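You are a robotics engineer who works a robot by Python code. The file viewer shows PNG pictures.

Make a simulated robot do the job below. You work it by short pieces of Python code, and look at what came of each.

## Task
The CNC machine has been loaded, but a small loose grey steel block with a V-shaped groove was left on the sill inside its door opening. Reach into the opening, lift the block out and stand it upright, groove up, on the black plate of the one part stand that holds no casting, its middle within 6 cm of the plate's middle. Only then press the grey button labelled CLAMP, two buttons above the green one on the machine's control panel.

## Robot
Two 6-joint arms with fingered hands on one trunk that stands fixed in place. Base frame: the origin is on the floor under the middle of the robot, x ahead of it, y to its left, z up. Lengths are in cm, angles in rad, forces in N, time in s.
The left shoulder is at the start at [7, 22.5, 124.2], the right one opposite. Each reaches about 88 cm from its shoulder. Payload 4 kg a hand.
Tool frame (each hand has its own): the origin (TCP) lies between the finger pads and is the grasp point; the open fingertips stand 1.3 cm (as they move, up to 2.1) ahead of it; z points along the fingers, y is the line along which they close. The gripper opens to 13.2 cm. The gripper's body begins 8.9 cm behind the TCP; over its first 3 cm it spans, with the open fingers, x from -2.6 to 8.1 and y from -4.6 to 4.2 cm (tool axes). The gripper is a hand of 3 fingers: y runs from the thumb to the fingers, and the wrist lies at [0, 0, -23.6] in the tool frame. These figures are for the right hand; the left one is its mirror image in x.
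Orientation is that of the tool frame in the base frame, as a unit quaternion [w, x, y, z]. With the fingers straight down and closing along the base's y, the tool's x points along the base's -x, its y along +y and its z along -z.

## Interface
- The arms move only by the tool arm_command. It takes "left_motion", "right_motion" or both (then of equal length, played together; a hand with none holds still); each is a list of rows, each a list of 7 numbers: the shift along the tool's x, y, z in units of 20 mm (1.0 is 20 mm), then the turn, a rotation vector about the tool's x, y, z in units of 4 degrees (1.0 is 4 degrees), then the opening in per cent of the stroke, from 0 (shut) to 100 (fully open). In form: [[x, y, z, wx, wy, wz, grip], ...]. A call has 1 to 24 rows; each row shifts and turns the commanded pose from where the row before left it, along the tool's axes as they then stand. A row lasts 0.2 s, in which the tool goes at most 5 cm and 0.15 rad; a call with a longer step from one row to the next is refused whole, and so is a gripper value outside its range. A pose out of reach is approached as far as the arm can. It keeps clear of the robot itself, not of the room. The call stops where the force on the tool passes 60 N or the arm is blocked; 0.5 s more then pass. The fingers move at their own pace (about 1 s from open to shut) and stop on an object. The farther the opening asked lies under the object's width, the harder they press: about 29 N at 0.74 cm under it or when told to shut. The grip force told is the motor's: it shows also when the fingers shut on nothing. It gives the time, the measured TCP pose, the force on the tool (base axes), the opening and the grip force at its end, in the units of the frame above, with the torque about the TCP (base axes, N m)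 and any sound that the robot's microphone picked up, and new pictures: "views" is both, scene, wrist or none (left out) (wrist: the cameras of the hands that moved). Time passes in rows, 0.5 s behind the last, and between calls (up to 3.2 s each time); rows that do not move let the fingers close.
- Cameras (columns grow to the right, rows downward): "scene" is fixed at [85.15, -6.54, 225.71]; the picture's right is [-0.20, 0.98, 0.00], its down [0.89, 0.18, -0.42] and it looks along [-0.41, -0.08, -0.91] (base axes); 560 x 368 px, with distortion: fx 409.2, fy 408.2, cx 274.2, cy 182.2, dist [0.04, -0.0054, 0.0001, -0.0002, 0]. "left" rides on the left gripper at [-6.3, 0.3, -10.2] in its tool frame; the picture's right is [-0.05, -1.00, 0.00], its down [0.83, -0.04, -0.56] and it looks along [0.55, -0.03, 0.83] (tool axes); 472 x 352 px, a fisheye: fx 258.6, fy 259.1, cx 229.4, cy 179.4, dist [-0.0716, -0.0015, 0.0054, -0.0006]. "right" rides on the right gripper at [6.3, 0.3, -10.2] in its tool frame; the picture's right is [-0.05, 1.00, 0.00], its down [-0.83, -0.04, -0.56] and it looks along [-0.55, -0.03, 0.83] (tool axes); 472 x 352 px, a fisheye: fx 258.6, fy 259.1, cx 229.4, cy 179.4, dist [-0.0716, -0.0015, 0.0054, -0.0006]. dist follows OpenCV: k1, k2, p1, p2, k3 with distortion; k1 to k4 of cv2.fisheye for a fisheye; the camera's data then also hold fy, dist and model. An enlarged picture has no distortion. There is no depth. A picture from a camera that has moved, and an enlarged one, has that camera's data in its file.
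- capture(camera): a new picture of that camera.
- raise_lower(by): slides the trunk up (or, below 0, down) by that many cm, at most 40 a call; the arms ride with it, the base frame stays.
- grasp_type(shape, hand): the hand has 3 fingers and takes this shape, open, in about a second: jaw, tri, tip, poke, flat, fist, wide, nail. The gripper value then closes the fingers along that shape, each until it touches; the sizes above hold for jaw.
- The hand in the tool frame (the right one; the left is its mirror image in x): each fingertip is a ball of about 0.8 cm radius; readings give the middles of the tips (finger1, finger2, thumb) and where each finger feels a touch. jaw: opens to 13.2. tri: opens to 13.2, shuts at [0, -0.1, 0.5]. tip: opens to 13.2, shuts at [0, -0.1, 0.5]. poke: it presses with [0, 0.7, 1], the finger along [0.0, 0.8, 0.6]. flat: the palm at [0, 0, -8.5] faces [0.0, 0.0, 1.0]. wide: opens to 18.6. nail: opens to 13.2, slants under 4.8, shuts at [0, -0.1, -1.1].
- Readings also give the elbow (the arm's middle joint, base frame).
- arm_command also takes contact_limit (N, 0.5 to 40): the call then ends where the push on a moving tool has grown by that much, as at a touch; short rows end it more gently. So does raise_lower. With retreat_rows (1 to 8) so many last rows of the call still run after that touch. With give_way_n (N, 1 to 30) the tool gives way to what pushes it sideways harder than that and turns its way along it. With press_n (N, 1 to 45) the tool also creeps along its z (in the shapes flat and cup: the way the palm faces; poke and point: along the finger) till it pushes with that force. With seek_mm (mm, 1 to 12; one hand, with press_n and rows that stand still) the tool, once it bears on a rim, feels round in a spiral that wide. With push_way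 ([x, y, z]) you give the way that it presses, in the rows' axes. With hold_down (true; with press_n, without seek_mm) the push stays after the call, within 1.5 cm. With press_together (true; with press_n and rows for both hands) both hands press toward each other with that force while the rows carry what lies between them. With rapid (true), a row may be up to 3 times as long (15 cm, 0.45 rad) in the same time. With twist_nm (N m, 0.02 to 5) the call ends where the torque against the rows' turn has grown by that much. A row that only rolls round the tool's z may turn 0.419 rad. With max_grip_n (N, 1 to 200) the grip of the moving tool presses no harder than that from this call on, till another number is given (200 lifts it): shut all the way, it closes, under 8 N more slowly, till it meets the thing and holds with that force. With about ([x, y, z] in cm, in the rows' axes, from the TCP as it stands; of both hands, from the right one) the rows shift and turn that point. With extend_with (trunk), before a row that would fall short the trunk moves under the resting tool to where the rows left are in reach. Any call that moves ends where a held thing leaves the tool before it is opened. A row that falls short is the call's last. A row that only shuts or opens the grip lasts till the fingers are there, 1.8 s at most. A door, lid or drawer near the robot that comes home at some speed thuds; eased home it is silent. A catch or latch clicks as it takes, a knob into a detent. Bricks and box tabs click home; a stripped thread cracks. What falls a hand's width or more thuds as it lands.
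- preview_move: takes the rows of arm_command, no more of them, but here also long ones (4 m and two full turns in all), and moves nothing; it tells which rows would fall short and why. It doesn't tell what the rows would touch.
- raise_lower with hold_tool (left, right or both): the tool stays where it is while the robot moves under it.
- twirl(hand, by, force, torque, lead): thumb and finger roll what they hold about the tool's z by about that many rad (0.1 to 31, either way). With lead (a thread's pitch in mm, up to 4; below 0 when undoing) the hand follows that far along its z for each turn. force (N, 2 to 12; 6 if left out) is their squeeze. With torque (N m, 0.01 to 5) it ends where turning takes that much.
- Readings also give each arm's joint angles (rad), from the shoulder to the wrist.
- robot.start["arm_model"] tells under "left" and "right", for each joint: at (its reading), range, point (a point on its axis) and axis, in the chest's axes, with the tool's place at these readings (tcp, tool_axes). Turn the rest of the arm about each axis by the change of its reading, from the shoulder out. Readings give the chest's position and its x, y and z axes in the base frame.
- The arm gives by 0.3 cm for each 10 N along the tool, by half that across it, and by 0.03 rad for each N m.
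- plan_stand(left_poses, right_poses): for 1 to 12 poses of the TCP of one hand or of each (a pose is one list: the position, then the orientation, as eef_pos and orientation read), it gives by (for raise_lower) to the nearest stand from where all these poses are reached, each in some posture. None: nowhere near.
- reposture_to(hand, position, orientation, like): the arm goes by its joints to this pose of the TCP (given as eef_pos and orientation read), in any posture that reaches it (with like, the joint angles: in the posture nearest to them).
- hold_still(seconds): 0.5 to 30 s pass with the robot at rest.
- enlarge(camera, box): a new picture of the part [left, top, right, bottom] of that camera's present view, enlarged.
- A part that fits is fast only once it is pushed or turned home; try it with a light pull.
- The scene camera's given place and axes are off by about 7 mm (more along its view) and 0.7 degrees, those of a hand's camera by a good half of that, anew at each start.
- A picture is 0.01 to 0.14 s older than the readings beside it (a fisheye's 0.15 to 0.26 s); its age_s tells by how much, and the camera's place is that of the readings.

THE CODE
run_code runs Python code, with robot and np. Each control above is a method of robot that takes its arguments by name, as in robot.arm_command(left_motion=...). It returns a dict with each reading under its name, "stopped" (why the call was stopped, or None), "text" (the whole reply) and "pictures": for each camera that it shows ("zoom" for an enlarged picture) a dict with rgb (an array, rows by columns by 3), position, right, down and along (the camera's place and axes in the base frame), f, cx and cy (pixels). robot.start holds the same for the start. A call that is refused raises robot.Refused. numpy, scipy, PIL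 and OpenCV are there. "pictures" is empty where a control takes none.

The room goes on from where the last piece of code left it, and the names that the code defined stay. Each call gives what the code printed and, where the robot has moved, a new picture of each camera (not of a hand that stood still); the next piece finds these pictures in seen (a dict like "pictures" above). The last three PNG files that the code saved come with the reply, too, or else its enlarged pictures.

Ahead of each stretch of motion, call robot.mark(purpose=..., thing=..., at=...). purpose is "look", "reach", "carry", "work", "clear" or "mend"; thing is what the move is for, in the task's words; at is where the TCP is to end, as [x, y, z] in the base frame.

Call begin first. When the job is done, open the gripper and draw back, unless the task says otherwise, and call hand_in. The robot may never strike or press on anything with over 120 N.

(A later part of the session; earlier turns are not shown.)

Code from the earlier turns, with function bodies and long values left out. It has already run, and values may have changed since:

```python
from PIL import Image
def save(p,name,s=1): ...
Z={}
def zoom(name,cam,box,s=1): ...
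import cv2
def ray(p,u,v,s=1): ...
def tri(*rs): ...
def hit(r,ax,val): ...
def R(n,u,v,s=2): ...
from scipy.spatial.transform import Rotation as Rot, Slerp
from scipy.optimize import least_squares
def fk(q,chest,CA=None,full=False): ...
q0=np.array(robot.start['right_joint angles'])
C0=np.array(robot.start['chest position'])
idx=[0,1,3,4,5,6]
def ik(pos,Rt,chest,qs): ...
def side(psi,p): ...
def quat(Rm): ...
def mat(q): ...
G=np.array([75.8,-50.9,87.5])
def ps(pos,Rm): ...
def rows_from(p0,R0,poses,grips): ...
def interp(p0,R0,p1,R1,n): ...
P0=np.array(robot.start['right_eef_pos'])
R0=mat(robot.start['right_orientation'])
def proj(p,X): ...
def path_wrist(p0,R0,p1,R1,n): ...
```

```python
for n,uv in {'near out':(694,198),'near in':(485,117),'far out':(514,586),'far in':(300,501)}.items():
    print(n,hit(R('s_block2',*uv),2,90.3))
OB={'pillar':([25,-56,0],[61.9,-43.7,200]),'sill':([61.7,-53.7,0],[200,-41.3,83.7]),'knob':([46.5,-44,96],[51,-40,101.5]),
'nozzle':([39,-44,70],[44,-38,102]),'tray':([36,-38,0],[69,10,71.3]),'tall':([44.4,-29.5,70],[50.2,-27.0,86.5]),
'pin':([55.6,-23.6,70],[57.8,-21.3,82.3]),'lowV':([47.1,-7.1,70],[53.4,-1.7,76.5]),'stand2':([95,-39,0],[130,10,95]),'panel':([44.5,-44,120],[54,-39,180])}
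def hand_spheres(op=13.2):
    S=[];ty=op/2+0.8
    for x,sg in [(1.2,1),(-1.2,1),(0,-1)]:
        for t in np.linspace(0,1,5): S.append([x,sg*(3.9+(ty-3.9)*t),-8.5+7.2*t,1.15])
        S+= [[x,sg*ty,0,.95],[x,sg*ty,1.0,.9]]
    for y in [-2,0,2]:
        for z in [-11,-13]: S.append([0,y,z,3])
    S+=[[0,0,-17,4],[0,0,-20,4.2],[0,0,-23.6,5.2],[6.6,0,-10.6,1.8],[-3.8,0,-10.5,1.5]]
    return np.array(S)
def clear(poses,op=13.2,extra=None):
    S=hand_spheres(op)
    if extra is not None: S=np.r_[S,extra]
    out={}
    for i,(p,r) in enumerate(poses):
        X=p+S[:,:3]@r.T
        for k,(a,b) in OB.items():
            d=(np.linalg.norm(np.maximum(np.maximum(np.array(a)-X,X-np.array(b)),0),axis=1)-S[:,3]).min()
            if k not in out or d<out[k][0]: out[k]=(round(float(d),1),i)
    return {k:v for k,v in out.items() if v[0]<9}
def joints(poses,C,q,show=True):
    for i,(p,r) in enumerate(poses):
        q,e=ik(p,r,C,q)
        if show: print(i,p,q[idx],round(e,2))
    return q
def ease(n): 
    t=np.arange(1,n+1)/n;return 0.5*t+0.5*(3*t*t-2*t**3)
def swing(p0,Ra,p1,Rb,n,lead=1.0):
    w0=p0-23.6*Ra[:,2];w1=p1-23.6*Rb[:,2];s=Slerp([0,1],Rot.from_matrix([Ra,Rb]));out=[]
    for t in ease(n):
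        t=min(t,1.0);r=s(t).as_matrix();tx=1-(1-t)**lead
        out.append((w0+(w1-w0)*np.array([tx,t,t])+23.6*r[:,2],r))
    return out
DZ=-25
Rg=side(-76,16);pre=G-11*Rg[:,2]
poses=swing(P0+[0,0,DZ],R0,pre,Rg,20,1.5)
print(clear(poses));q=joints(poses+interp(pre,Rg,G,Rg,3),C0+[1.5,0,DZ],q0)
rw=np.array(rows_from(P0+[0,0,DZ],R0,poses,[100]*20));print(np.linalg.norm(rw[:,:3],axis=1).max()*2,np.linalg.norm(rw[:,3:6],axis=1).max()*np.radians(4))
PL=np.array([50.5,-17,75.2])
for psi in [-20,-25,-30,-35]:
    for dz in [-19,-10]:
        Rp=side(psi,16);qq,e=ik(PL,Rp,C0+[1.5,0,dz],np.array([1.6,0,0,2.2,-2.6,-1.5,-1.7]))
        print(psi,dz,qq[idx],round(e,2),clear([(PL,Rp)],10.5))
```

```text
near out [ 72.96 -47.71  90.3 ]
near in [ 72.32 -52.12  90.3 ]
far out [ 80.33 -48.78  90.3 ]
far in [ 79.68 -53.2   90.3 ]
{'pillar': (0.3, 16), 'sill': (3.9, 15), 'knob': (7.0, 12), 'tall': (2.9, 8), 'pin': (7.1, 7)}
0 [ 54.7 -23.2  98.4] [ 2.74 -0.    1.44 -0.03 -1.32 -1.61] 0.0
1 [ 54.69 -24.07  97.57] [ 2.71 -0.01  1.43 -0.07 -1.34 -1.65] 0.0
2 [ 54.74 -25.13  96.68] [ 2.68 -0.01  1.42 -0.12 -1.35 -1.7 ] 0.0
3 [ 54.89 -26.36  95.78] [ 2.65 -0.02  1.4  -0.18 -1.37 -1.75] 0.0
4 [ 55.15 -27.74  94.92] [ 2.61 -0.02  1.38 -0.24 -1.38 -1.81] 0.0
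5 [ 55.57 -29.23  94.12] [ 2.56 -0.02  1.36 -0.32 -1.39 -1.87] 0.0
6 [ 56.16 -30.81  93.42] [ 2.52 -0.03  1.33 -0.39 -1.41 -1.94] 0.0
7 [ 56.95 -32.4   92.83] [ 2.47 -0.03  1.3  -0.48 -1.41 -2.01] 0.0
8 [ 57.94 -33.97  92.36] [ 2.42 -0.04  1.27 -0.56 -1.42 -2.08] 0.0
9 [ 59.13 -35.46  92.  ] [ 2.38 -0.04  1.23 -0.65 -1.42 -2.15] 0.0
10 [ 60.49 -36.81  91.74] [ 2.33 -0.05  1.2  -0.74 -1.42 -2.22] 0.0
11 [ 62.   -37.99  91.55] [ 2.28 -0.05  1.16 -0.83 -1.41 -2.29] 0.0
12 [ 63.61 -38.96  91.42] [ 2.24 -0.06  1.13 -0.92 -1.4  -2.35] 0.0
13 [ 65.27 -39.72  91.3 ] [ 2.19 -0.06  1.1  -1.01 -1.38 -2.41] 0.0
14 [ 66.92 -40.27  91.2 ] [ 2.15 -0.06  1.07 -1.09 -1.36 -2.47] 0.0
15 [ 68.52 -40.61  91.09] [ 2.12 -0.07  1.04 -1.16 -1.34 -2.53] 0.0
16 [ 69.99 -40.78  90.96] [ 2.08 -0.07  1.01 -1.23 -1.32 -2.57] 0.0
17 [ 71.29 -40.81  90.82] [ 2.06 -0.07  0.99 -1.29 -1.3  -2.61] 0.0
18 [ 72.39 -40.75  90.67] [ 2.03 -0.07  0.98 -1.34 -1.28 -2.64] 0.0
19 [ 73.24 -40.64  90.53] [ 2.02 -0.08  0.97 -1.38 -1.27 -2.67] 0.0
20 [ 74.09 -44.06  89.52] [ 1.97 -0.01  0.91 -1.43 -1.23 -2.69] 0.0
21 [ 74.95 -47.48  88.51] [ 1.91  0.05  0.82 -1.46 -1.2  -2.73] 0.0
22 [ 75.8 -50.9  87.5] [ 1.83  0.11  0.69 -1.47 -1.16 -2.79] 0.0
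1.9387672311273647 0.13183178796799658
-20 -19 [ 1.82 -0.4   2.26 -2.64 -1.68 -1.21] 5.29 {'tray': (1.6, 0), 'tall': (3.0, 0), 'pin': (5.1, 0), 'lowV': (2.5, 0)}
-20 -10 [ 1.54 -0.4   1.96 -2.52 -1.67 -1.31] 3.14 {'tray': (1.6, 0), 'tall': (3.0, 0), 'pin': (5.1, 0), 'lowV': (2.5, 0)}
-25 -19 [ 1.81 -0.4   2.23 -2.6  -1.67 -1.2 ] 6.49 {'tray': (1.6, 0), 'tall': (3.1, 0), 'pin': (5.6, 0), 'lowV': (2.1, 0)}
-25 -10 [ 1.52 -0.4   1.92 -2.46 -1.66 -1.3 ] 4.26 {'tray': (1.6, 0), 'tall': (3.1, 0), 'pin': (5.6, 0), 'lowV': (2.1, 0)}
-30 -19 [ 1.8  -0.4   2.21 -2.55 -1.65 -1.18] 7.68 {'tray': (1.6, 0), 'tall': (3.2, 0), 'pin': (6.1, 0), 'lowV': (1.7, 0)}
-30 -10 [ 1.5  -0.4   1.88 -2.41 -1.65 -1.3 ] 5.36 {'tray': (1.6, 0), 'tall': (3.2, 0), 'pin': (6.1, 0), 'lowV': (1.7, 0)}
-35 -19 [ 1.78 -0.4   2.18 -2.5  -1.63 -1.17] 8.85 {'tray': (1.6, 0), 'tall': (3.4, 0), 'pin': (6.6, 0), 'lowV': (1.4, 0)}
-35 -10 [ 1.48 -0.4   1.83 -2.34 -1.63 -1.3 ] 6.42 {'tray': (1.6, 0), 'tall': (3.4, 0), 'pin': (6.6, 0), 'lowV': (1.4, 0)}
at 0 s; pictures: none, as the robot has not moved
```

```python
def swing(p0,Ra,p1,Rb,n,lead=(1,1,1)):
    w0=p0-23.6*Ra[:,2];w1=p1-23.6*Rb[:,2];s=Slerp([0,1],Rot.from_matrix([Ra,Rb]));out=[]
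    for t in ease(n):
        t=min(t,1.0);r=s(t).as_matrix();tx=1-(1-t)**np.array(lead,float)
        out.append((w0+(w1-w0)*tx+23.6*r[:,2],r))
    return out
pre=G-13.5*Rg[:,2]
poses=swing(P0+[0,0,DZ],R0,pre,Rg,20,(1.8,1.3,0.9))
print(clear(poses),clear(interp(pre,Rg,G,Rg,8)))
print(np.array([p for p,r in poses])[::2])
for PLy in [-16.5,-18]:
 for psi in [0,-5,-10,-15,-20]:
    for dz in [-17,-13,-9]:
        Rp=side(psi,16);PL=np.array([51,PLy,75.2]);qq,e=ik(PL,Rp,C0+[1.5,0,dz],np.array([1.6,0,0,2.2,-2.6,-1.5,-1.7]))
        print(PLy,psi,dz,qq[idx],round(e,2))
```

```text
{'pillar': (2.5, 17), 'sill': (5.2, 19), 'knob': (7.3, 12), 'tall': (4.1, 8), 'pin': (7.5, 7)} {'pillar': (3.2, 1), 'sill': (1.5, 7)}
[[ 54.77 -23.08  98.49]
 [ 55.   -24.7   97.01]
 [ 55.57 -26.94  95.52]
 [ 56.67 -29.61  94.3 ]
 [ 58.44 -32.39  93.5 ]
 [ 60.87 -34.9   93.07]
 [ 63.78 -36.79  92.85]
 [ 66.83 -37.93  92.63]
 [ 69.64 -38.37  92.24]
 [ 71.85 -38.37  91.65]]
-16.5 0 -17 [ 1.8  -0.4   2.26 -2.8  -1.71 -1.32] 0.26
-16.5 0 -13 [ 1.67 -0.35  2.14 -2.81 -1.73 -1.38] 0.0
-16.5 0 -9 [ 1.55 -0.29  2.01 -2.86 -1.74 -1.45] 0.0
-16.5 -5 -17 [ 1.79 -0.4   2.24 -2.76 -1.7  -1.3 ] 1.48
-16.5 -5 -13 [ 1.67 -0.4   2.12 -2.7  -1.7  -1.33] 0.62
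-16.5 -5 -9 [ 1.55 -0.37  2.   -2.69 -1.69 -1.38] 0.0
-16.5 -10 -17 [ 1.78 -0.4   2.22 -2.71 -1.7  -1.28] 2.7
-16.5 -10 -13 [ 1.66 -0.4   2.1  -2.66 -1.69 -1.31] 1.82
-16.5 -10 -9 [ 1.55 -0.4   1.97 -2.61 -1.67 -1.36] 0.8
-16.5 -15 -17 [ 1.76 -0.4   2.2  -2.67 -1.69 -1.26] 3.91
-16.5 -15 -13 [ 1.64 -0.4   2.07 -2.61 -1.68 -1.29] 3.0
-16.5 -15 -9 [ 1.53 -0.4   1.94 -2.56 -1.66 -1.34] 1.94
-16.5 -20 -17 [ 1.75 -0.4   2.18 -2.62 -1.68 -1.24] 5.11
-16.5 -20 -13 [ 1.63 -0.4   2.04 -2.56 -1.67 -1.28] 4.17
-16.5 -20 -9 [ 1.51 -0.4   1.9  -2.51 -1.65 -1.33] 3.08
-18 0 -17 [ 1.8  -0.32  2.27 -2.85 -1.73 -1.36] 0.0
-18 0 -13 [ 1.67 -0.28  2.15 -2.86 -1.75 -1.41] 0.24
-18 0 -9 [ 1.54 -0.26  2.02 -2.86 -1.75 -1.45] 0.58
-18 -5 -17 [ 1.8  -0.4   2.25 -2.73 -1.69 -1.29] 0.55
-18 -5 -13 [ 1.68 -0.37  2.13 -2.71 -1.7  -1.34] 0.0
-18 -5 -9 [ 1.55 -0.31  2.01 -2.76 -1.72 -1.4 ] 0.0
-18 -10 -17 [ 1.79 -0.4   2.23 -2.68 -1.68 -1.27] 1.76
-18 -10 -13 [ 1.67 -0.4   2.11 -2.63 -1.67 -1.3 ] 0.89
-18 -10 -9 [ 1.56 -0.39  1.99 -2.6  -1.66 -1.35] 0.0
-18 -15 -17 [ 1.78 -0.4   2.21 -2.64 -1.67 -1.25] 2.97
-18 -15 -13 [ 1.66 -0.4   2.09 -2.58 -1.66 -1.29] 2.06
-18 -15 -9 [ 1.55 -0.4   1.96 -2.53 -1.64 -1.33] 1.01
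-18 -20 -17 [ 1.77 -0.4   2.19 -2.59 -1.65 -1.23] 4.16
-18 -20 -13 [ 1.64 -0.4   2.06 -2.54 -1.65 -1.27] 3.23
-18 -20 -9 [ 1.53 -0.4   1.92 -2.48 -1.63 -1.32] 2.14
at 0 s; pictures: none, as the robot has not moved
```

```python
def show(r,keys=('right_eef_pos','right_orientation','right_contact_force','right_ft_torque','right_opening','right_gripper_force','right_fingertips','right_joint angles','right_elbow','chest position','chest axes','trunk travel left (down, up)')):
    print('stopped',r['stopped'])
    print('\n'.join(l for l in r['text'].split('\n') if not l.startswith('left_')))
def cur(r): return np.array(r['right_eef_pos'],float),mat(r['right_orientation'])
robot.mark(purpose='reach',thing='grey steel block with a V-shaped groove',at=[75.8,-50.9,87.5])
r=robot.raise_lower(by=-23);show(r);last=r
P1,R1=cur(r)
for psi in [-74,-76,-77,-78,-80]:
    Rg=side(psi,16);pre=G-13.5*Rg[:,2]
    poses=swing(P1,R1,pre,Rg,18,(1.8,1.3,0.9))+interp(pre,Rg,G,Rg,5)
    print(psi,robot.preview_move(right_motion=rows_from(P1,R1,poses,[100]*23))['text'].split('\n')[0][:200])
```

```text
stopped None
time_s: 3.4
right_eef_pos: [54.77, -22.51, 101.12]
right_orientation: [0.0, 0.0, 1.0, 0.0]
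right_contact_force: [0.7, 0.4, -0.7]
right_ft_torque: [0.0, 0.05, -0.03]
right_opening: 13.17
right_gripper_force: 0.2
right_shape: jaw
right_fingertips: [[1.23, 7.4, 0.46], [-1.2, 7.39, 0.52], [0.0, -7.43, 0.37]]
right_joint angles: [2.793, 0.0, 0.0, 1.471, -0.002, -1.304, -1.571]
right_elbow: [20.91, -22.65, 130.8]
trunk travel left (down, up): [-54.5, 29.5]
chest position: [2.01, 0.08, 101.37]
chest axes: [[0.9998, 0.0, -0.0187], [0.0, 1.0, 0.0], [0.0187, 0.0, 0.9998]]
-74 every row is in reach
-76 every row is in reach
-77 every row is in reach
-78 every row is in reach
-80 right hand would fall short: row 23 (row 23: joint 6 at its end (1 is at the shoulder); short by 2.8 cm and 0.0 rad; no clear posture reaches the last pose from here; it does with the tool turned by [
at 3 s; pictures: scene, right, left
```

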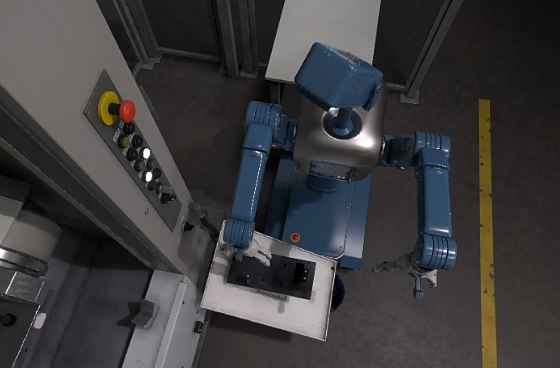

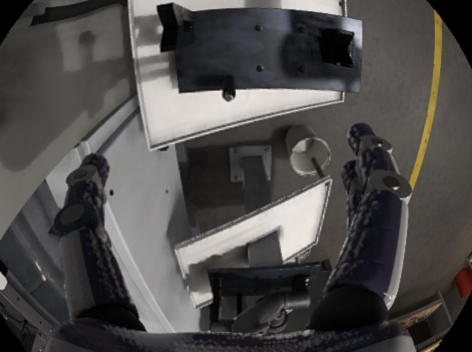

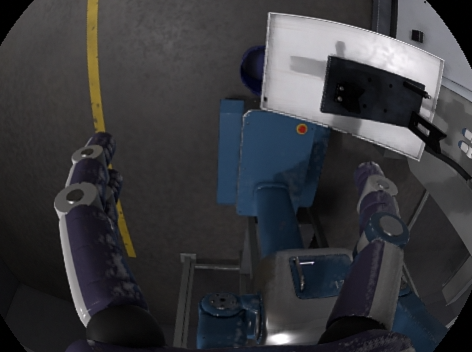

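```python
def gam(n,g=0.55,s=2):
    im=np.asarray(Z[n]['rgb']).astype(float)
    im=Image.fromarray((255*(im/255)**g).astype(np.uint8));im.resize((im.width*s,im.height*s),Image.LANCZOS).save(n+'.png')
zoom('r_stand2','right',[150,0,370,130]);gam('r_stand2')
zoom('r_door2','right',[20,80,160,230]);gam('r_door2')
zoom('l_stand2','left',[315,40,450,150]);gam('l_stand2')
```

```text
r_stand2 {'position': array([ 48.44, -22.27, 111.18]), 'right': array([0.05, 1.  , 0.  ]), 'down': array([ 0.83, -0.04,  0.55]), 'along': array([ 0.55, -0.03, -0.83]), 'f': 377.1, 'cx': 154.8, 'cy': 474.3, 'age_s': 0.219, 'rgb': (472, 472, 3)}
r_door2 {'position': array([ 48.44, -22.27, 111.18]), 'right': array([0.05, 1.  , 0.  ]), 'down': array([ 0.83, -0.04,  0.55]), 'along': array([ 0.55, -0.03, -0.83]), 'f': 470.8, 'cx': 602.5, 'cy': 311.8, 'age_s': 0.219, 'rgb': (472, 472, 3)}
l_stand2 {'position': array([ 61.17,  22.85, 125.11]), 'right': array([ 0.05, -1.  , -0.  ]), 'down': array([-0.83, -0.04,  0.56]), 'along': array([-0.56, -0.03, -0.83]), 'f': 363.5, 'cx': -126.9, 'cy': 446.2, 'age_s': 0.171, 'rgb': (472, 472, 3)}
at 3 s; pictures: r_stand2.png, r_door2.png, l_stand2.png
```

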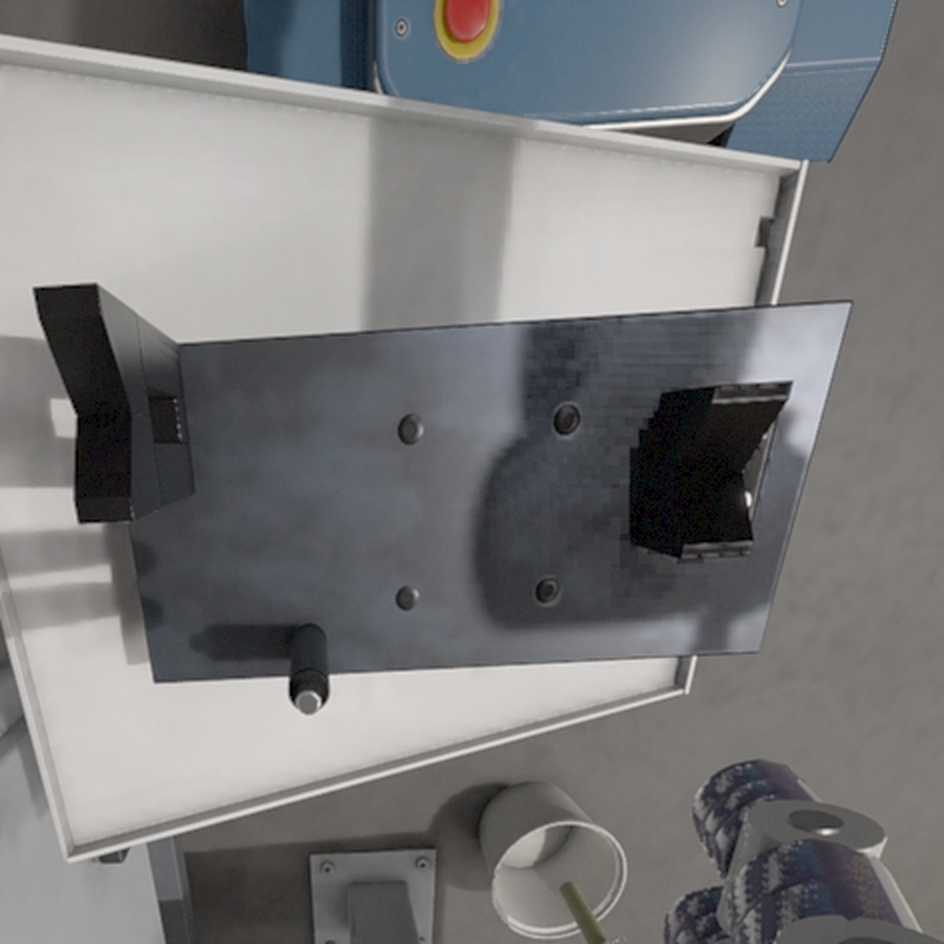

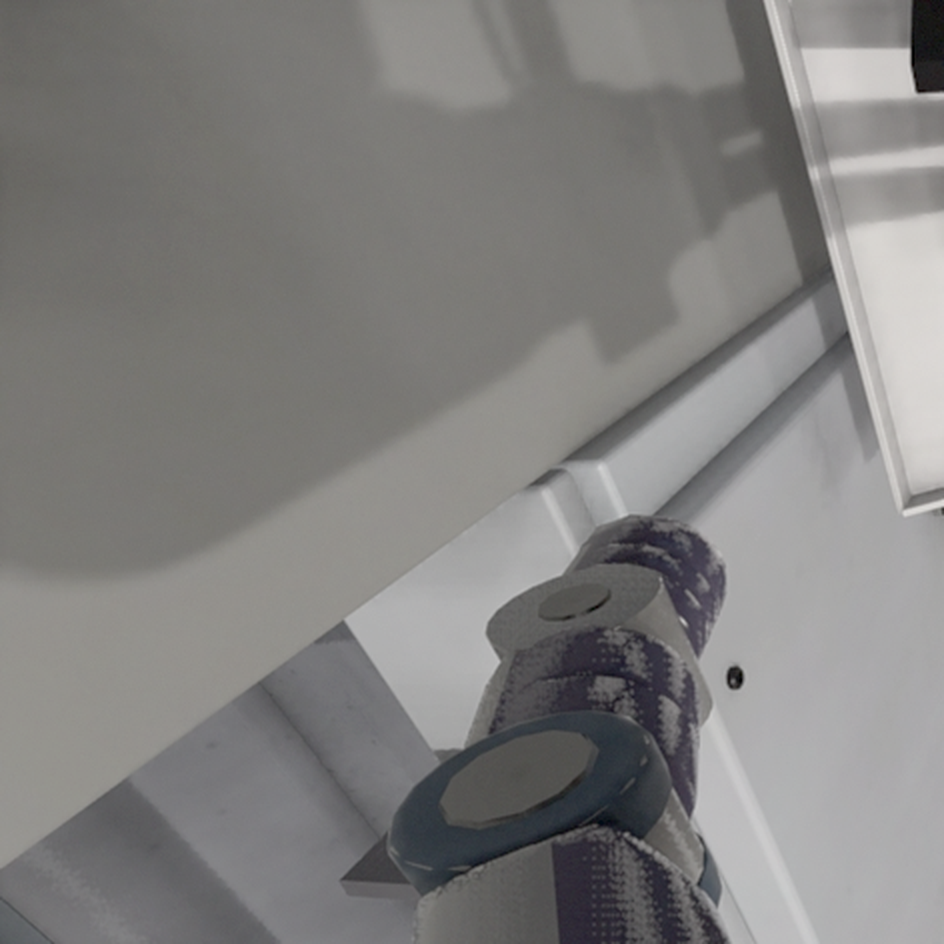

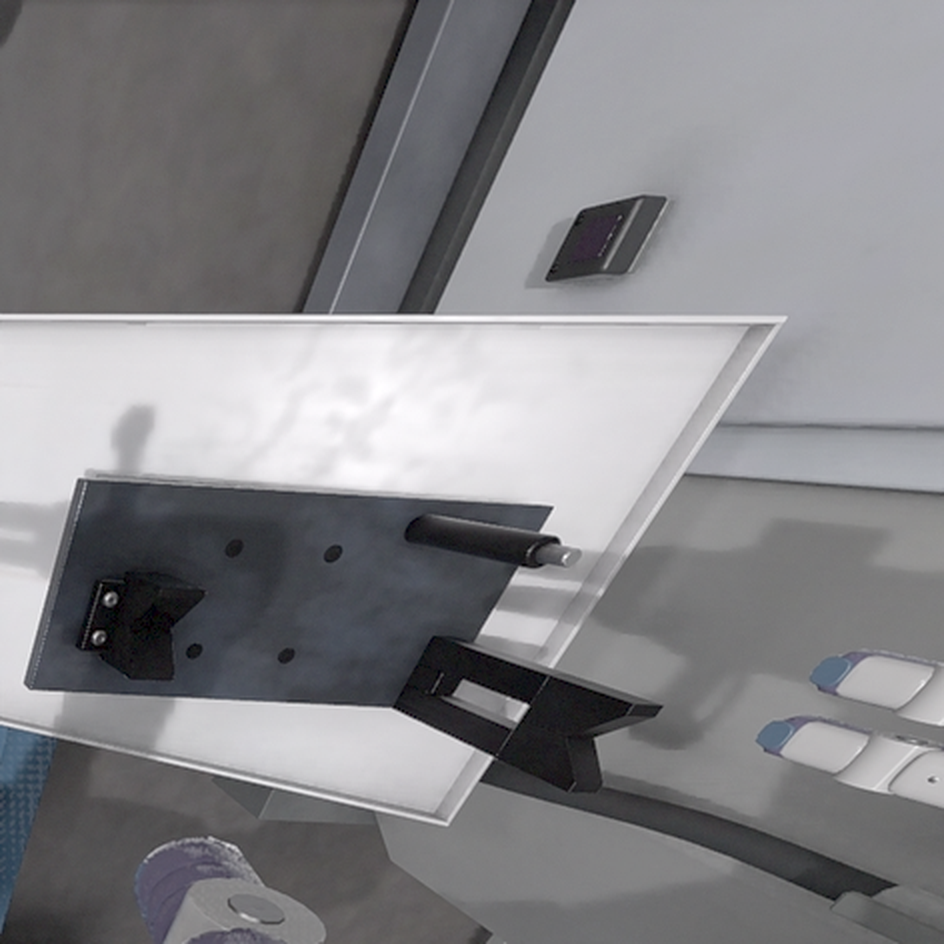

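```python
OBS={}
def ob(name,*lst): OBS.setdefault(name,[]).extend([(l[0],l[1],l[2],l[3] if len(l)>3 else 2) for l in lst])
ob('b_tno',('s_block2',694,198),('r_block',526,471),('l_block2',607,859))
ob('b_groove',('s_block2',649,412),('r_block',589,532),('l_block2',607,793))
ob('b_tfo',('s_block2',514,586),('r_block',572,698),('l_block2',741,695))
ob('b_bno',('s_block2',785,251),('r_block',622,354),('l_block2',479,875))
ob('b_bfo',('s_block2',613,624),('r_block',657,570),('l_block2',589,732))
ob('b_tfi',('s_block2',300,501),('l_block2',803,714))
ob('b_tni',('s_block2',485,117),('l_block2',664,876))
ob('hole1',('s_block',453,121,1),('r_block',838,237),('l_block2',342,920),('r_door2',735,677))
ob('p_fr',('s_plate',123,514),('r_stand',259,612),('l_stand',620,448),('r_stand2',155,682),('l_stand2',552,507))
ob('p_fl',('s_plate',945,683),('r_stand',781,584),('l_stand',122,421),('r_stand2',758,653),('l_stand2',85,480))
ob('p_nl',('s_plate',1004,321),('r_stand',824,294),('l_stand',78,654),('r_stand2',853,300),('l_stand2',33,689))
ob('h_nr',('s_plate',523,316),('r_stand',476,395),('l_stand',352,616),('r_stand2',411,429),('l_stand2',286,656))
ob('h_nl',('s_plate',699,351),('r_stand',603,386),('l_stand',251,610),('r_stand2',567,419),('l_stand2',194,651))
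ob('h_fr',('s_plate',486,493),('r_stand',476,537),('l_stand',391,500),('r_stand2',407,598),('l_stand2',333,553))
ob('h_fl',('s_plate',665,529),('r_stand',595,531),('l_stand',284,494),('r_stand2',547,591),('l_stand2',234,548))
ob('pin',('s_plate',328,449),('r_stand',393,607),('l_stand',590,492),('r_stand2',308,702),('l_stand2',573,557))
ob('tall_ni',('s_plate',264,66),('r_stand',254,303),('l_stand',617,740),('r_stand2',97,284),('l_stand2',574,791))
ob('tall_fo',('s_plate',183,203),('r_stand',233,462),('l_stand',690,645),('r_stand2',78,523),('l_stand2',663,707))
ob('lowV_nr',('s_plate',812,319),('r_stand',702,363),('l_stand',218,636),('r_stand2',716,386),('l_stand2',174,680))
ob('tray_fr',('s_stand',82,246,1),('r_stand',177,783),('l_stand',829,251),('r_stand2',68,861),('l_stand2',787,317))
ob('tray_nr',('r_stand',48,86),('l_stand',557,817),('l_stand2',447,824))
ob('tray_nl',('r_stand',851,147),('r_stand2',808,161),('s_stand',468,118,1))
ob('pan_bn',('s_hand',84,284),('r_panel',498,616),('l_panel',639,578))
ob('pan_screw',('s_hand',79,296),('r_panel',494,636),('l_panel',685,575))
ob('pan_bf',('s_hand',11,514),('r_panel',603,828))
ob('nozzle',('s_hand',208,299),('r_panel',630,560),('l_panel',300,562))
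def corr(p,e):
    A=np.c_[p['right'],p['down'],p['along']];A2=A@Rot.from_rotvec(e[3:]).as_matrix()
    q=dict(p);q['position']=np.array(p['position'])+A@e[:3];q['right'],q['down'],q['along']=A2.T;return q
E={'s':np.zeros(6),'r':np.zeros(6),'l':np.zeros(6)}
def RC(n,u,v,s=2): return ray(corr(Z[n],E[n[0]]),u,v,s)
def ba(verbose=True):
    global E,X
    sig=np.r_[[.5,.5,1.0],[.008]*3,[.3]*3,[.005]*3,[.3]*3,[.005]*3]
    def res(x):
        global E,X
        E={'s':x[:6],'r':x[6:12],'l':x[12:]};out=[x/sig];X={}
        for k,l in OBS.items():
            rs=[RC(*o) for o in l];P=tri(*rs)[0];X[k]=P
            for o,d in rs:
                D=np.linalg.norm(P-o);out.append(np.cross(P-o,d)/np.hypot(0.08,0.001*D))
        return np.concatenate(out)
    s=least_squares(res,np.zeros(18),x_scale=sig,loss='soft_l1');res(s.x)
    if verbose:
        for k in E: print(k,E[k][:3],np.degrees(E[k][3:]))
        for k,l in OBS.items(): print(k,X[k],tri(*[RC(*o) for o in l])[1])
ba()
```

```text
s [-0.62  0.16 -0.12] [ 0.22 -0.08 -0.05]
r [-0.05 -0.24 -0.18] [-0.09  0.1  -0.1 ]
l [-0.19 -0.17 -0.1 ] [-0.1  -0.3  -0.17]
b_tno [ 72.7  -48.92  89.22] [0.04, 0.03, 0.03]
b_groove [ 76.41 -49.48  86.2 ] [0.1, 0.06, 0.04]
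b_tfo [ 80.15 -50.04  89.03] [0.03, 0.06, 0.06]
b_bno [ 72.69 -48.91  82.34] [0.03, 0.03, 0.03]
b_bfo [ 80.15 -50.02  82.29] [0.04, 0.02, 0.04]
b_tfi [ 79.53 -54.49  89.03] [0.01, 0.01]
b_tni [ 72.07 -53.32  89.33] [0.02, 0.02]
hole1 [ 69.82 -42.16  81.05] [0.04, 0.04, 0.05, 0.05]
p_fr [ 58.23 -31.14  69.55] [0.03, 0.05, 0.07, 0.08, 0.02]
p_fl [58.21  0.77 69.88] [0.06, 0.11, 0.05, 0.1, 0.07]
p_nl [44.25  0.62 70.19] [0.09, 0.01, 0.07, 0.06, 0.02]
h_nr [ 47.69 -17.67  69.9 ] [0.05, 0.03, 0.05, 0.03, 0.04]
h_nl [ 47.67 -10.68  69.9 ] [0.05, 0.02, 0.02, 0.02, 0.02]
h_fr [ 54.71 -17.68  69.83] [0.01, 0.02, 0.01, 0.01, 0.0]
h_fl [ 54.71 -10.67  69.91] [0.03, 0.04, 0.03, 0.04, 0.03]
pin [ 56.55 -22.74  80.97] [0.06, 0.02, 0.09, 0.02, 0.04]
tall_ni [ 44.3  -27.76  84.84] [0.06, 0.03, 0.05, 0.06, 0.06]
tall_fo [ 49.7  -29.46  84.61] [0.01, 0.04, 0.03, 0.04, 0.08]
lowV_nr [47.   -6.7  75.38] [0.05, 0.07, 0.03, 0.02, 0.04]
tray_fr [ 68.65 -38.25  69.57] [0.11, 0.07, 0.01, 0.11, 0.06]
tray_nr [ 34.24 -38.46  69.47] [0.02, 0.04, 0.03]
tray_nl [34.32 10.97 41.91] [0.06, 0.04, 0.08]
pan_bn [ 44.26 -45.14 106.75] [0.1, 0.0, 0.1]
pan_screw [ 45.05 -44.84 107.84] [0.0, 0.04, 0.04]
pan_bf [ 53.59 -45.02 107.01] [0.0, 0.0]
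nozzle [ 41.21 -42.44  99.27] [0.03, 0.04, 0.02]
at 3 s; pictures: none, as the robot has not moved
```

```python
for n,(u,v) in {'sill corner out':(755,372),'sill corner in':(647,352),'sill in far':(526,737),'lip near':(773,408)}.items():
    print(n,hit(RC('s_sill',u,v),2,82.3))
print('door edge',hit(RC('r_door2',553,470),1,-45),hit(RC('r_door2',0,868),1,-45),hit(RC('s_sill',378,0),1,-45))
G=np.array([76.1,-51.7,86.4])
Rg=side(-76,16);pre=G-13.5*Rg[:,2]
OB.update({'pillar':([25,-57,0],[61.9,-44.7,200]),'sill':([61.7,-55,0],[200,-42,82.5]),'tall':([44.2,-29.6,60],[49.9,-27.5,85.0]),
'pin':([55.5,-23.8,60],[57.6,-21.7,81.1]),'lowV':([46.9,-6.9,60],[53.2,-1.5,75.5]),'tray':([34,-38.5,0],[69,1,70.0])})
poses=swing(P1,R1,pre,Rg,19,(1.8,1.3,0.9))
print(clear(poses))
rows=rows_from(P1,R1,poses,[100]*19);rw=np.array(rows);print(np.linalg.norm(rw[:,3:6],axis=1).max()*np.radians(4))
t=robot.preview_move(right_motion=rows_from(P1,R1,poses+interp(pre,Rg,G,Rg,5),[100]*24))['text'];print(t)
if t.startswith('every row'):
    r=robot.arm_command(right_motion=rows,views='both');show(r);last=r
```

```text
sill corner out [ 60.86 -45.24  82.3 ]
sill corner in [ 61.07 -55.2   82.3 ]
sill in far [ 92.92 -54.74  82.3 ]
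lip near [ 63.58 -42.76  82.3 ]
door edge [ 60.36 -45.    81.7 ] [ 60.29 -45.    99.28] [ 62.19 -45.   161.94]
{'pillar': (2.8, 16), 'sill': (5.3, 18), 'knob': (7.2, 11), 'tall': (6.1, 8)}
0.1389713647994432
every row is in reach
right fingertips at the last pose, as now bent (base frame): [[68.9, -54.3, 87.4], [68.7, -53.6, 85.1], [83.2, -50.2, 86.3]]
stopped None
time_s: 8.3
right_eef_pos: [72.67, -39.13, 90.21]
right_orientation: [0.373, 0.63, -0.491, 0.472]
right_contact_force: [-0.1, 0.3, -0.5]
right_ft_torque: [0.01, 0.04, 0.04]
right_opening: 13.17
right_gripper_force: 0.0
right_shape: jaw
right_fingertips: [[1.23, 7.4, 0.46], [-1.2, 7.39, 0.52], [0.0, -7.43, 0.37]]
right_joint angles: [2.021, -0.106, 0.0, 1.021, -1.372, -1.276, -2.602]
right_elbow: [37.11, -19.09, 112.71]
right joints allow a turn about the tool's z of: [5.585, -0.349]
trunk travel left (down, up): [-54.5, 29.5]
chest position: [2.05, 0.08, 101.37]
chest axes: [[0.9998, 0.0, -0.0191], [0.0, 1.0, 0.0], [0.0191, 0.0, 0.9998]]
at 8 s; pictures: scene, right
```

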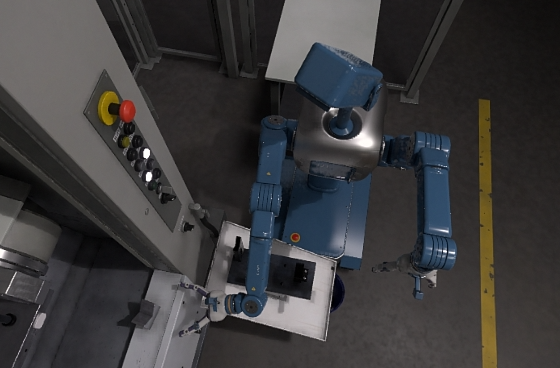

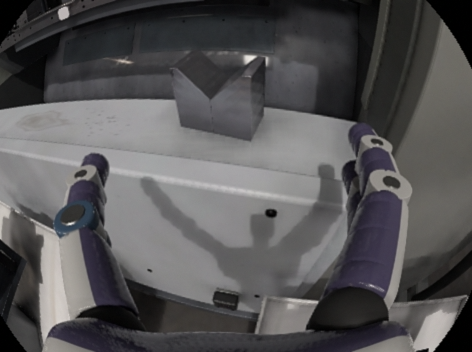

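```python
zoom('r_block3','right',[160,35,280,155]);gam('r_block3',0.7)
zoom('r_sill3','right',[200,90,380,240]);gam('r_sill3',0.8)
zoom('s_hand3','scene',[120,265,270,350],2)
```

```text
r_block3 {'position': array([ 70.55, -31.39,  98.96]), 'right': array([-0.97, -0.22, -0.04]), 'down': array([-0.14,  0.75, -0.65]), 'along': array([ 0.18, -0.62, -0.76]), 'f': 825.1, 'cx': 273.4, 'cy': 549.7, 'age_s': 0.206, 'rgb': (472, 472, 3)}
r_sill3 {'position': array([ 70.55, -31.39,  98.96]), 'right': array([-0.97, -0.22, -0.04]), 'down': array([-0.14,  0.75, -0.65]), 'along': array([ 0.18, -0.62, -0.76]), 'f': 557.5, 'cx': 66.8, 'cy': 277.3, 'age_s': 0.206, 'rgb': (472, 472, 3)}
s_hand3 {'position': array([ 85.15,  -6.54, 225.71]), 'right': array([-0.2 ,  0.98,  0.  ]), 'down': array([ 0.89,  0.18, -0.42]), 'along': array([-0.41, -0.08, -0.91]), 'f': 1539.3, 'cx': 575.6, 'cy': -284.7, 'age_s': 0.025, 'rgb': (369, 560, 3)}
at 8 s; pictures: r_block3.png, r_sill3.png, s_hand3.png
```

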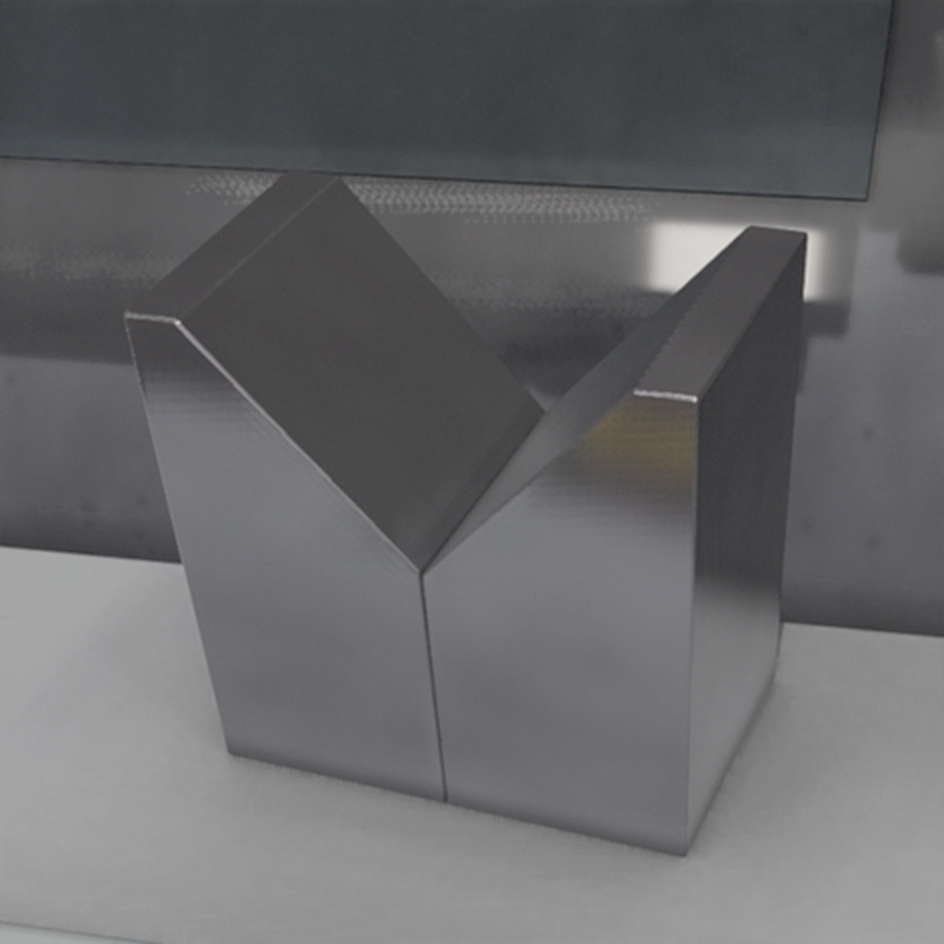

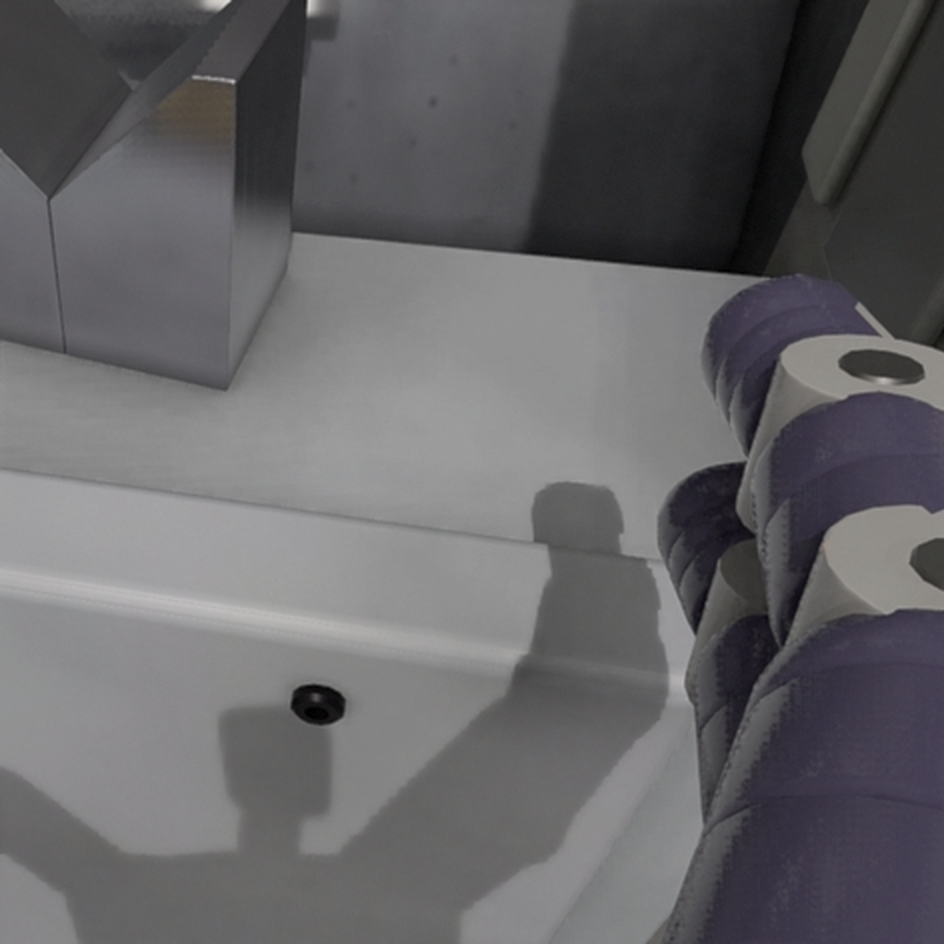

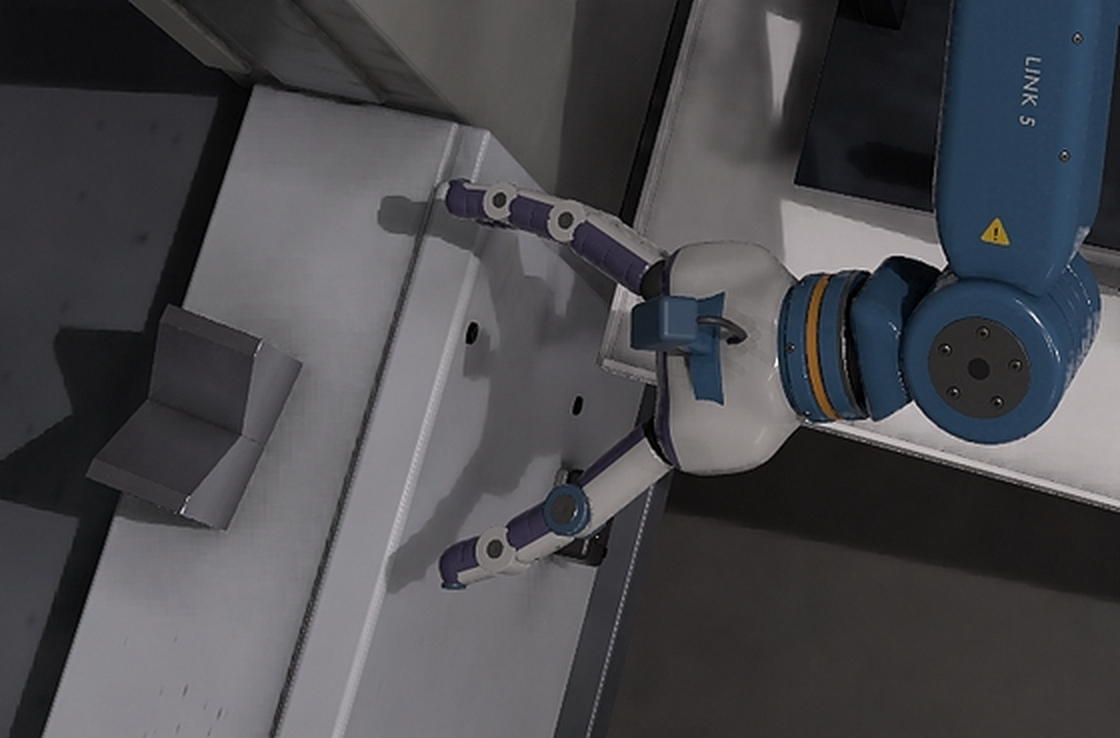

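```python
ob('b_tno',('r_block3',698,400));ob('b_groove',('r_block3',421,573));ob('b_tfo',('r_block3',125,314))
ob('b_bno',('r_block3',687,856));ob('b_bfo',('r_block3',228,752));ob('b_tfi',('r_block3',292,171));ob('b_tni',('r_block3',806,233))
ob('hole1',('r_sill3',318,705))
ba()
P2,R2=cur(last)
def on_tool_plane(n,u,v,xt):
    o,d=RC(n,u,v);o=R2.T@(o-P2);d=R2.T@d;return o+d*(xt-o[0])/d[0]
for nm,u,v,xt in [('f tip',457,195,1.2),('f dip',500,201,2.1),('f pip',567,220,2.2),('f base',655,275,1.2),('t tip',455,569,0),('t dip',493,550,.9),('t pip',565,509,1.1),('t base',657,440,0)]:
    print(nm,on_tool_plane('s_hand3',u,v,xt))
c=(X['b_tno']+X['b_tfo']+X['b_tfi']+X['b_tni'])/4
L=(X['b_tfo']-X['b_tno'])+(X['b_tfi']-X['b_tni']);T=(X['b_tno']-X['b_tni'])+(X['b_tfo']-X['b_tfi'])
print(c,L/2,T/2,np.degrees(np.arctan2(L[1],L[0])))
```

```text
s [-0.72  0.26 -0.57] [ 0.16 -0.12 -0.15]
r [-0.05  0.42 -0.27] [-0.12  0.14 -0.2 ]
l [-0.13 -0.26 -0.67] [-0.07 -0.24 -0.25]
b_tno [ 73.25 -48.91  89.67] [0.02, 0.01, 0.06, 0.04]
b_groove [ 76.96 -49.43  86.71] [0.09, 0.07, 0.04, 0.03]
b_tfo [ 80.68 -49.96  89.61] [0.02, 0.05, 0.09, 0.05]
b_bno [ 73.23 -48.87  82.84] [0.03, 0.02, 0.04, 0.02]
b_bfo [ 80.69 -49.96  82.82] [0.04, 0.03, 0.03, 0.01]
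b_tfi [ 80.04 -54.39  89.65] [0.02, 0.07, 0.07]
b_tni [ 72.62 -53.33  89.74] [0.03, 0.06, 0.04]
hole1 [ 70.36 -42.15  81.56] [0.05, 0.04, 0.05, 0.07, 0.03]
p_fr [ 58.76 -31.16  70.03] [0.03, 0.06, 0.08, 0.08, 0.03]
p_fl [58.68  0.73 70.36] [0.06, 0.11, 0.05, 0.09, 0.08]
p_nl [44.74  0.55 70.66] [0.09, 0.01, 0.08, 0.06, 0.02]
h_nr [ 48.2  -17.71  70.37] [0.05, 0.04, 0.04, 0.03, 0.05]
h_nl [ 48.18 -10.73  70.37] [0.05, 0.01, 0.01, 0.02, 0.03]
h_fr [ 55.22 -17.71  70.31] [0.01, 0.02, 0.01, 0.01, 0.01]
h_fl [ 55.21 -10.71  70.39] [0.03, 0.04, 0.02, 0.03, 0.04]
pin [ 57.06 -22.77  81.45] [0.07, 0.03, 0.09, 0.02, 0.04]
tall_ni [ 44.83 -27.81  85.3 ] [0.06, 0.03, 0.06, 0.07, 0.06]
tall_fo [ 50.23 -29.49  85.07] [0.02, 0.05, 0.02, 0.03, 0.09]
lowV_nr [47.49 -6.75 75.85] [0.05, 0.07, 0.03, 0.03, 0.03]
tray_fr [ 69.18 -38.25  70.07] [0.1, 0.07, 0.01, 0.12, 0.05]
tray_nr [ 34.79 -38.52  69.93] [0.01, 0.04, 0.03]
tray_nl [34.81 10.89 42.34] [0.06, 0.05, 0.09]
pan_bn [ 44.81 -45.17 107.22] [0.1, 0.0, 0.1]
pan_screw [ 45.59 -44.86 108.31] [0.0, 0.04, 0.04]
pan_bf [ 54.14 -45.02 107.5 ] [0.01, 0.01]
nozzle [ 41.77 -42.47  99.74] [0.03, 0.04, 0.02]
f tip [1.2  7.34 0.98]
f dip [ 2.1   6.71 -1.56]
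f pip [ 2.2   5.6  -4.79]
f base [ 1.2   3.17 -8.46]
t tip [ 0.   -7.86  0.78]
t dip [ 0.9  -7.31 -1.39]
t pip [ 1.1  -5.93 -4.68]
t base [ 0.   -3.34 -8.21]
[ 76.65 -51.65  89.67] [ 7.42 -1.05 -0.08] [ 0.63  4.43 -0.05] -8.080955123085019
at 8 s; pictures: none, as the robot has not moved
```

```python
BC=np.array([76.65,-51.65,86.85])
def line(p0,Ra,p1,Rb,n):
    s=Slerp([0,1],Rot.from_matrix([Ra,Rb]))
    return [(np.array(p0)+(np.array(p1)-np.array(p0))*min(t,1),s(min(t,1)).as_matrix()) for t in ease(n)]
for psi in [-74,-75,-76,-77,-78]:
    Rg=side(psi,16);G=BC+0.1*Rg[:,2]+0.2*Rg[:,1]
    print(psi,G,robot.preview_move(right_motion=rows_from(P2,R2,line(P2,R2,G,Rg,7),[100]*7))['text'].split('\n')[0][:160], ik(G,Rg,np.array(last['chest position'])+[2.3,0,-1],np.array(last['right_joint angles']))[0][idx])
print(ik(P2,R2,np.array(last['chest position'])+[2.3,0,-1],np.array(last['right_joint angles']))[0][idx],last['right_joint angles'])
```

```text
-74 [ 76.48 -51.8   86.82] every row is in reach [ 1.81  0.13  0.71 -1.51 -1.1  -2.75]
-75 [ 76.48 -51.79  86.82] every row is in reach [ 1.79  0.13  0.66 -1.49 -1.12 -2.77]
-76 [ 76.48 -51.79  86.82] right hand would fall short: row 7 (row 7: joint 6 at its end (1 is at the shoulder); short by 0.8 cm and 0.0 rad; the last pose is in reach with the trunk move [ 1.76  0.12  0.61 -1.47 -1.14 -2.8 ]
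-77 [ 76.48 -51.79  86.82] right hand would fall short: row 6, 7 (row 6: joint 6 at its end (1 is at the shoulder); short by 0.7 cm and 0.0 rad; no clear posture reaches the last pose fro [ 1.73  0.12  0.55 -1.44 -1.16 -2.83]
-78 [ 76.47 -51.79  86.82] right hand would fall short: row 6, 7 (row 6: joint 6 at its end (1 is at the shoulder); short by 1.5 cm and 0.0 rad; no clear posture reaches the last pose fro [ 1.7   0.12  0.48 -1.42 -1.18 -2.87]
[ 2.02 -0.1   1.03 -1.37 -1.27 -2.61] [2.021, -0.106, 0.0, 1.021, -1.372, -1.276, -2.602]
at 8 s; pictures: scene
```

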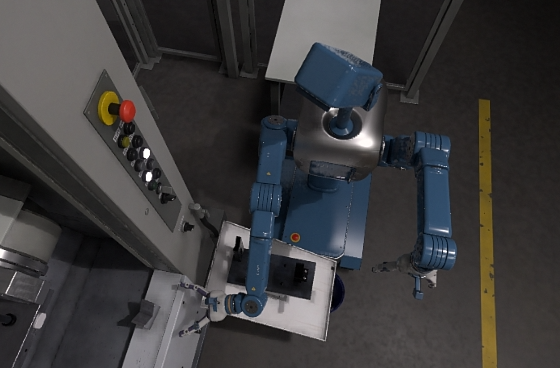

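```python
Rg=side(-75,16);G=BC+0.1*Rg[:,2]+0.2*Rg[:,1]
poses=line(P2,R2,G,Rg,9);print(clear(poses))
robot.mark(purpose='reach',thing='grey steel block with a V-shaped groove',at=[float(x) for x in G])
r=robot.arm_command(right_motion=rows_from(P2,R2,poses,[100,100,100,100,98,95,92,89,87]),views='both');show(r);last=r
zoom('s_hand4','scene',[115,275,235,350],2)
```

```text
{'pillar': (3.4, 2), 'sill': (2.0, 8)}
stopped None
time_s: 11.5
right_eef_pos: [76.61, -51.61, 86.86]
right_orientation: [0.369, 0.63, -0.49, 0.475]
right_contact_force: [0.1, -0.7, 0.4]
right_ft_torque: [0.0, -0.02, 0.02]
right_opening: 11.3
right_gripper_force: 0.1
right_shape: jaw
right_fingertips: [[1.2, 6.53, 0.58], [-1.2, 6.47, 0.49], [0.01, -6.56, 0.33]]
right_joint angles: [1.761, 0.119, 0.0, 0.592, -1.464, -1.138, -2.8]
right_elbow: [39.29, -26.41, 104.56]
right joints allow a turn about the tool's z of: [6.109, 0.0]
trunk travel left (down, up): [-54.5, 29.5]
chest position: [2.05, 0.09, 101.37]
chest axes: [[0.9998, 0.0, -0.0191], [0.0, 1.0, -0.0001], [0.0191, 0.0001, 0.9998]]
s_hand4 {'position': array([ 85.15,  -6.54, 225.71]), 'right': array([-0.2 ,  0.98,  0.  ]), 'down': array([ 0.89,  0.18, -0.42]), 'along': array([-0.41, -0.08, -0.91]), 'f': 1926.7, 'cx': 743.2, 'cy': -426.1, 'age_s': 0.03, 'rgb': (369, 560, 3)}
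at 12 s; pictures: scene, right, s_hand4.png
```

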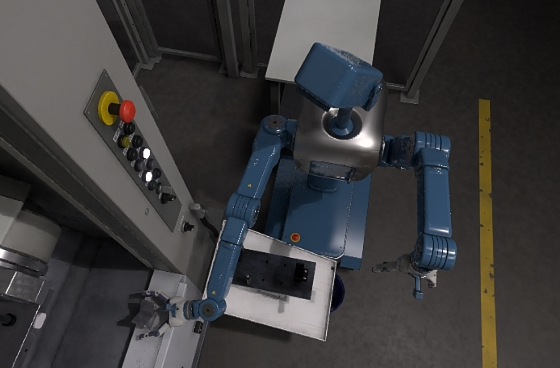

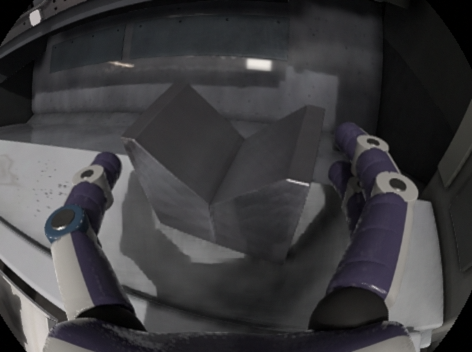

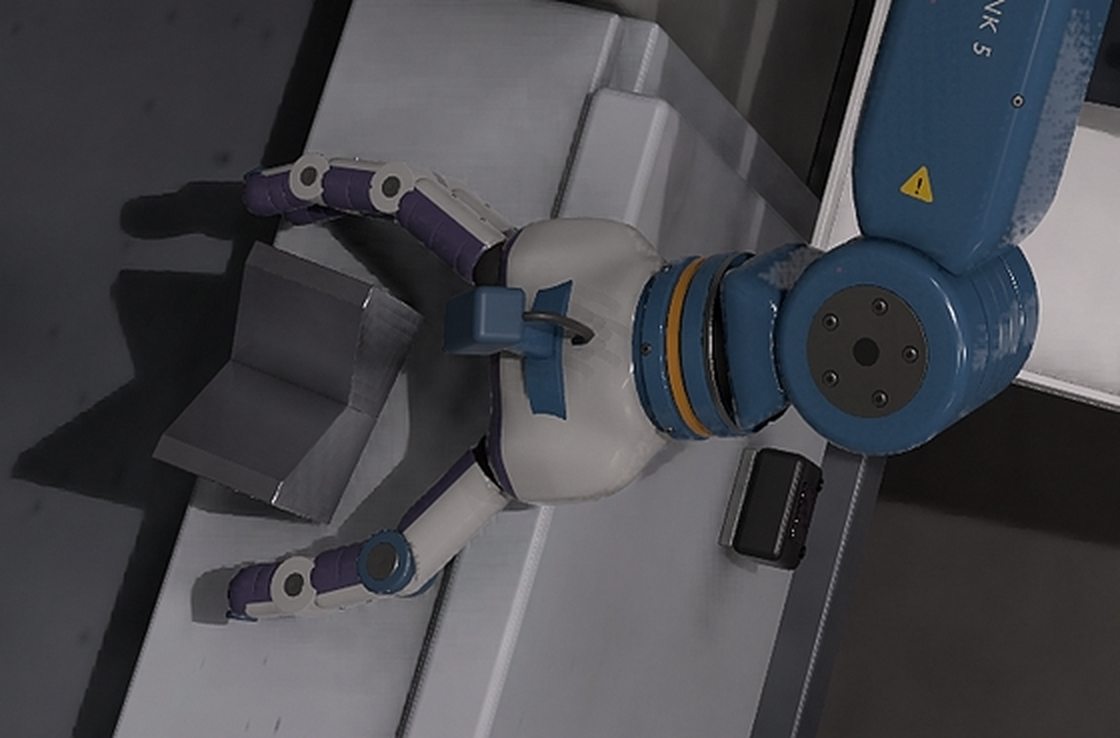

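```python
P3,R3=cur(last)
for k in ['b_tno','b_tni','b_tfo','b_tfi','b_bno','b_bfo']:
    print(k,R3.T@(X[k]-P3),proj(corr(seen['right'],E['r']),X[k]))
for sgn,top in [(1,'b_tni'),(-1,'b_tfo')]:
    for h in [85.6,86.8,88.0]:
        print(top,h,R3.T@(np.r_[X[top][:2],h]-P3))
zoom('r_grip0','right',[80,60,400,290]);gam('r_grip0',0.7)
for k in ['b_tno','b_tni','b_tfo','b_tfi','b_bno','b_bfo']:
    print(k,2*proj(corr(Z['r_grip0'],E['r']),X[k])+.5)
for t in last['right_fingertips']: print(2*proj(corr(Z['r_grip0'],E['r']),P3+R3@np.array(t))+.5)
```

```text
b_tno [ 1.76  2.59 -4.09] [308.99 171.99]
b_tni [ 2.96  4.29 -0.13] [323.02  99.57]
b_tfo [ 2.48 -4.35 -1.33] [121.38 129.03]
b_tfi [ 3.65 -2.64  2.64] [174.96  76.79]
b_bno [-4.82  2.6  -2.24] [282.35 258.39]
b_bfo [-4.05 -4.36  0.55] [159.97 216.93]
b_tni 85.6 [-1.02  4.3   1.01]
b_tni 86.8 [0.13 4.3  0.68]
b_tni 88.0 [1.29 4.29 0.34]
b_tfo 85.6 [-1.38 -4.35 -0.23]
b_tfo 86.8 [-0.22 -4.35 -0.56]
b_tfo 88.0 [ 0.93 -4.35 -0.89]
r_grip0 {'position': array([ 74.27, -43.89,  95.63]), 'right': array([-0.97, -0.23, -0.05]), 'down': array([-0.15,  0.75, -0.64]), 'along': array([ 0.19, -0.62, -0.76]), 'f': 279.6, 'cx': 212.3, 'cy': 244.2, 'age_s': 0.211, 'rgb': (472, 472, 3)}
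b_tno [604.23 472.27]
b_tni [648.7  298.61]
b_tfo [168.78 369.6 ]
b_tfi [296.6  247.16]
b_bno [546.34 669.43]
b_bfo [269.   573.12]
[729.61 368.58]
[702.41 467.37]
[133.17 449.55]
at 12 s; pictures: r_grip0.png
```

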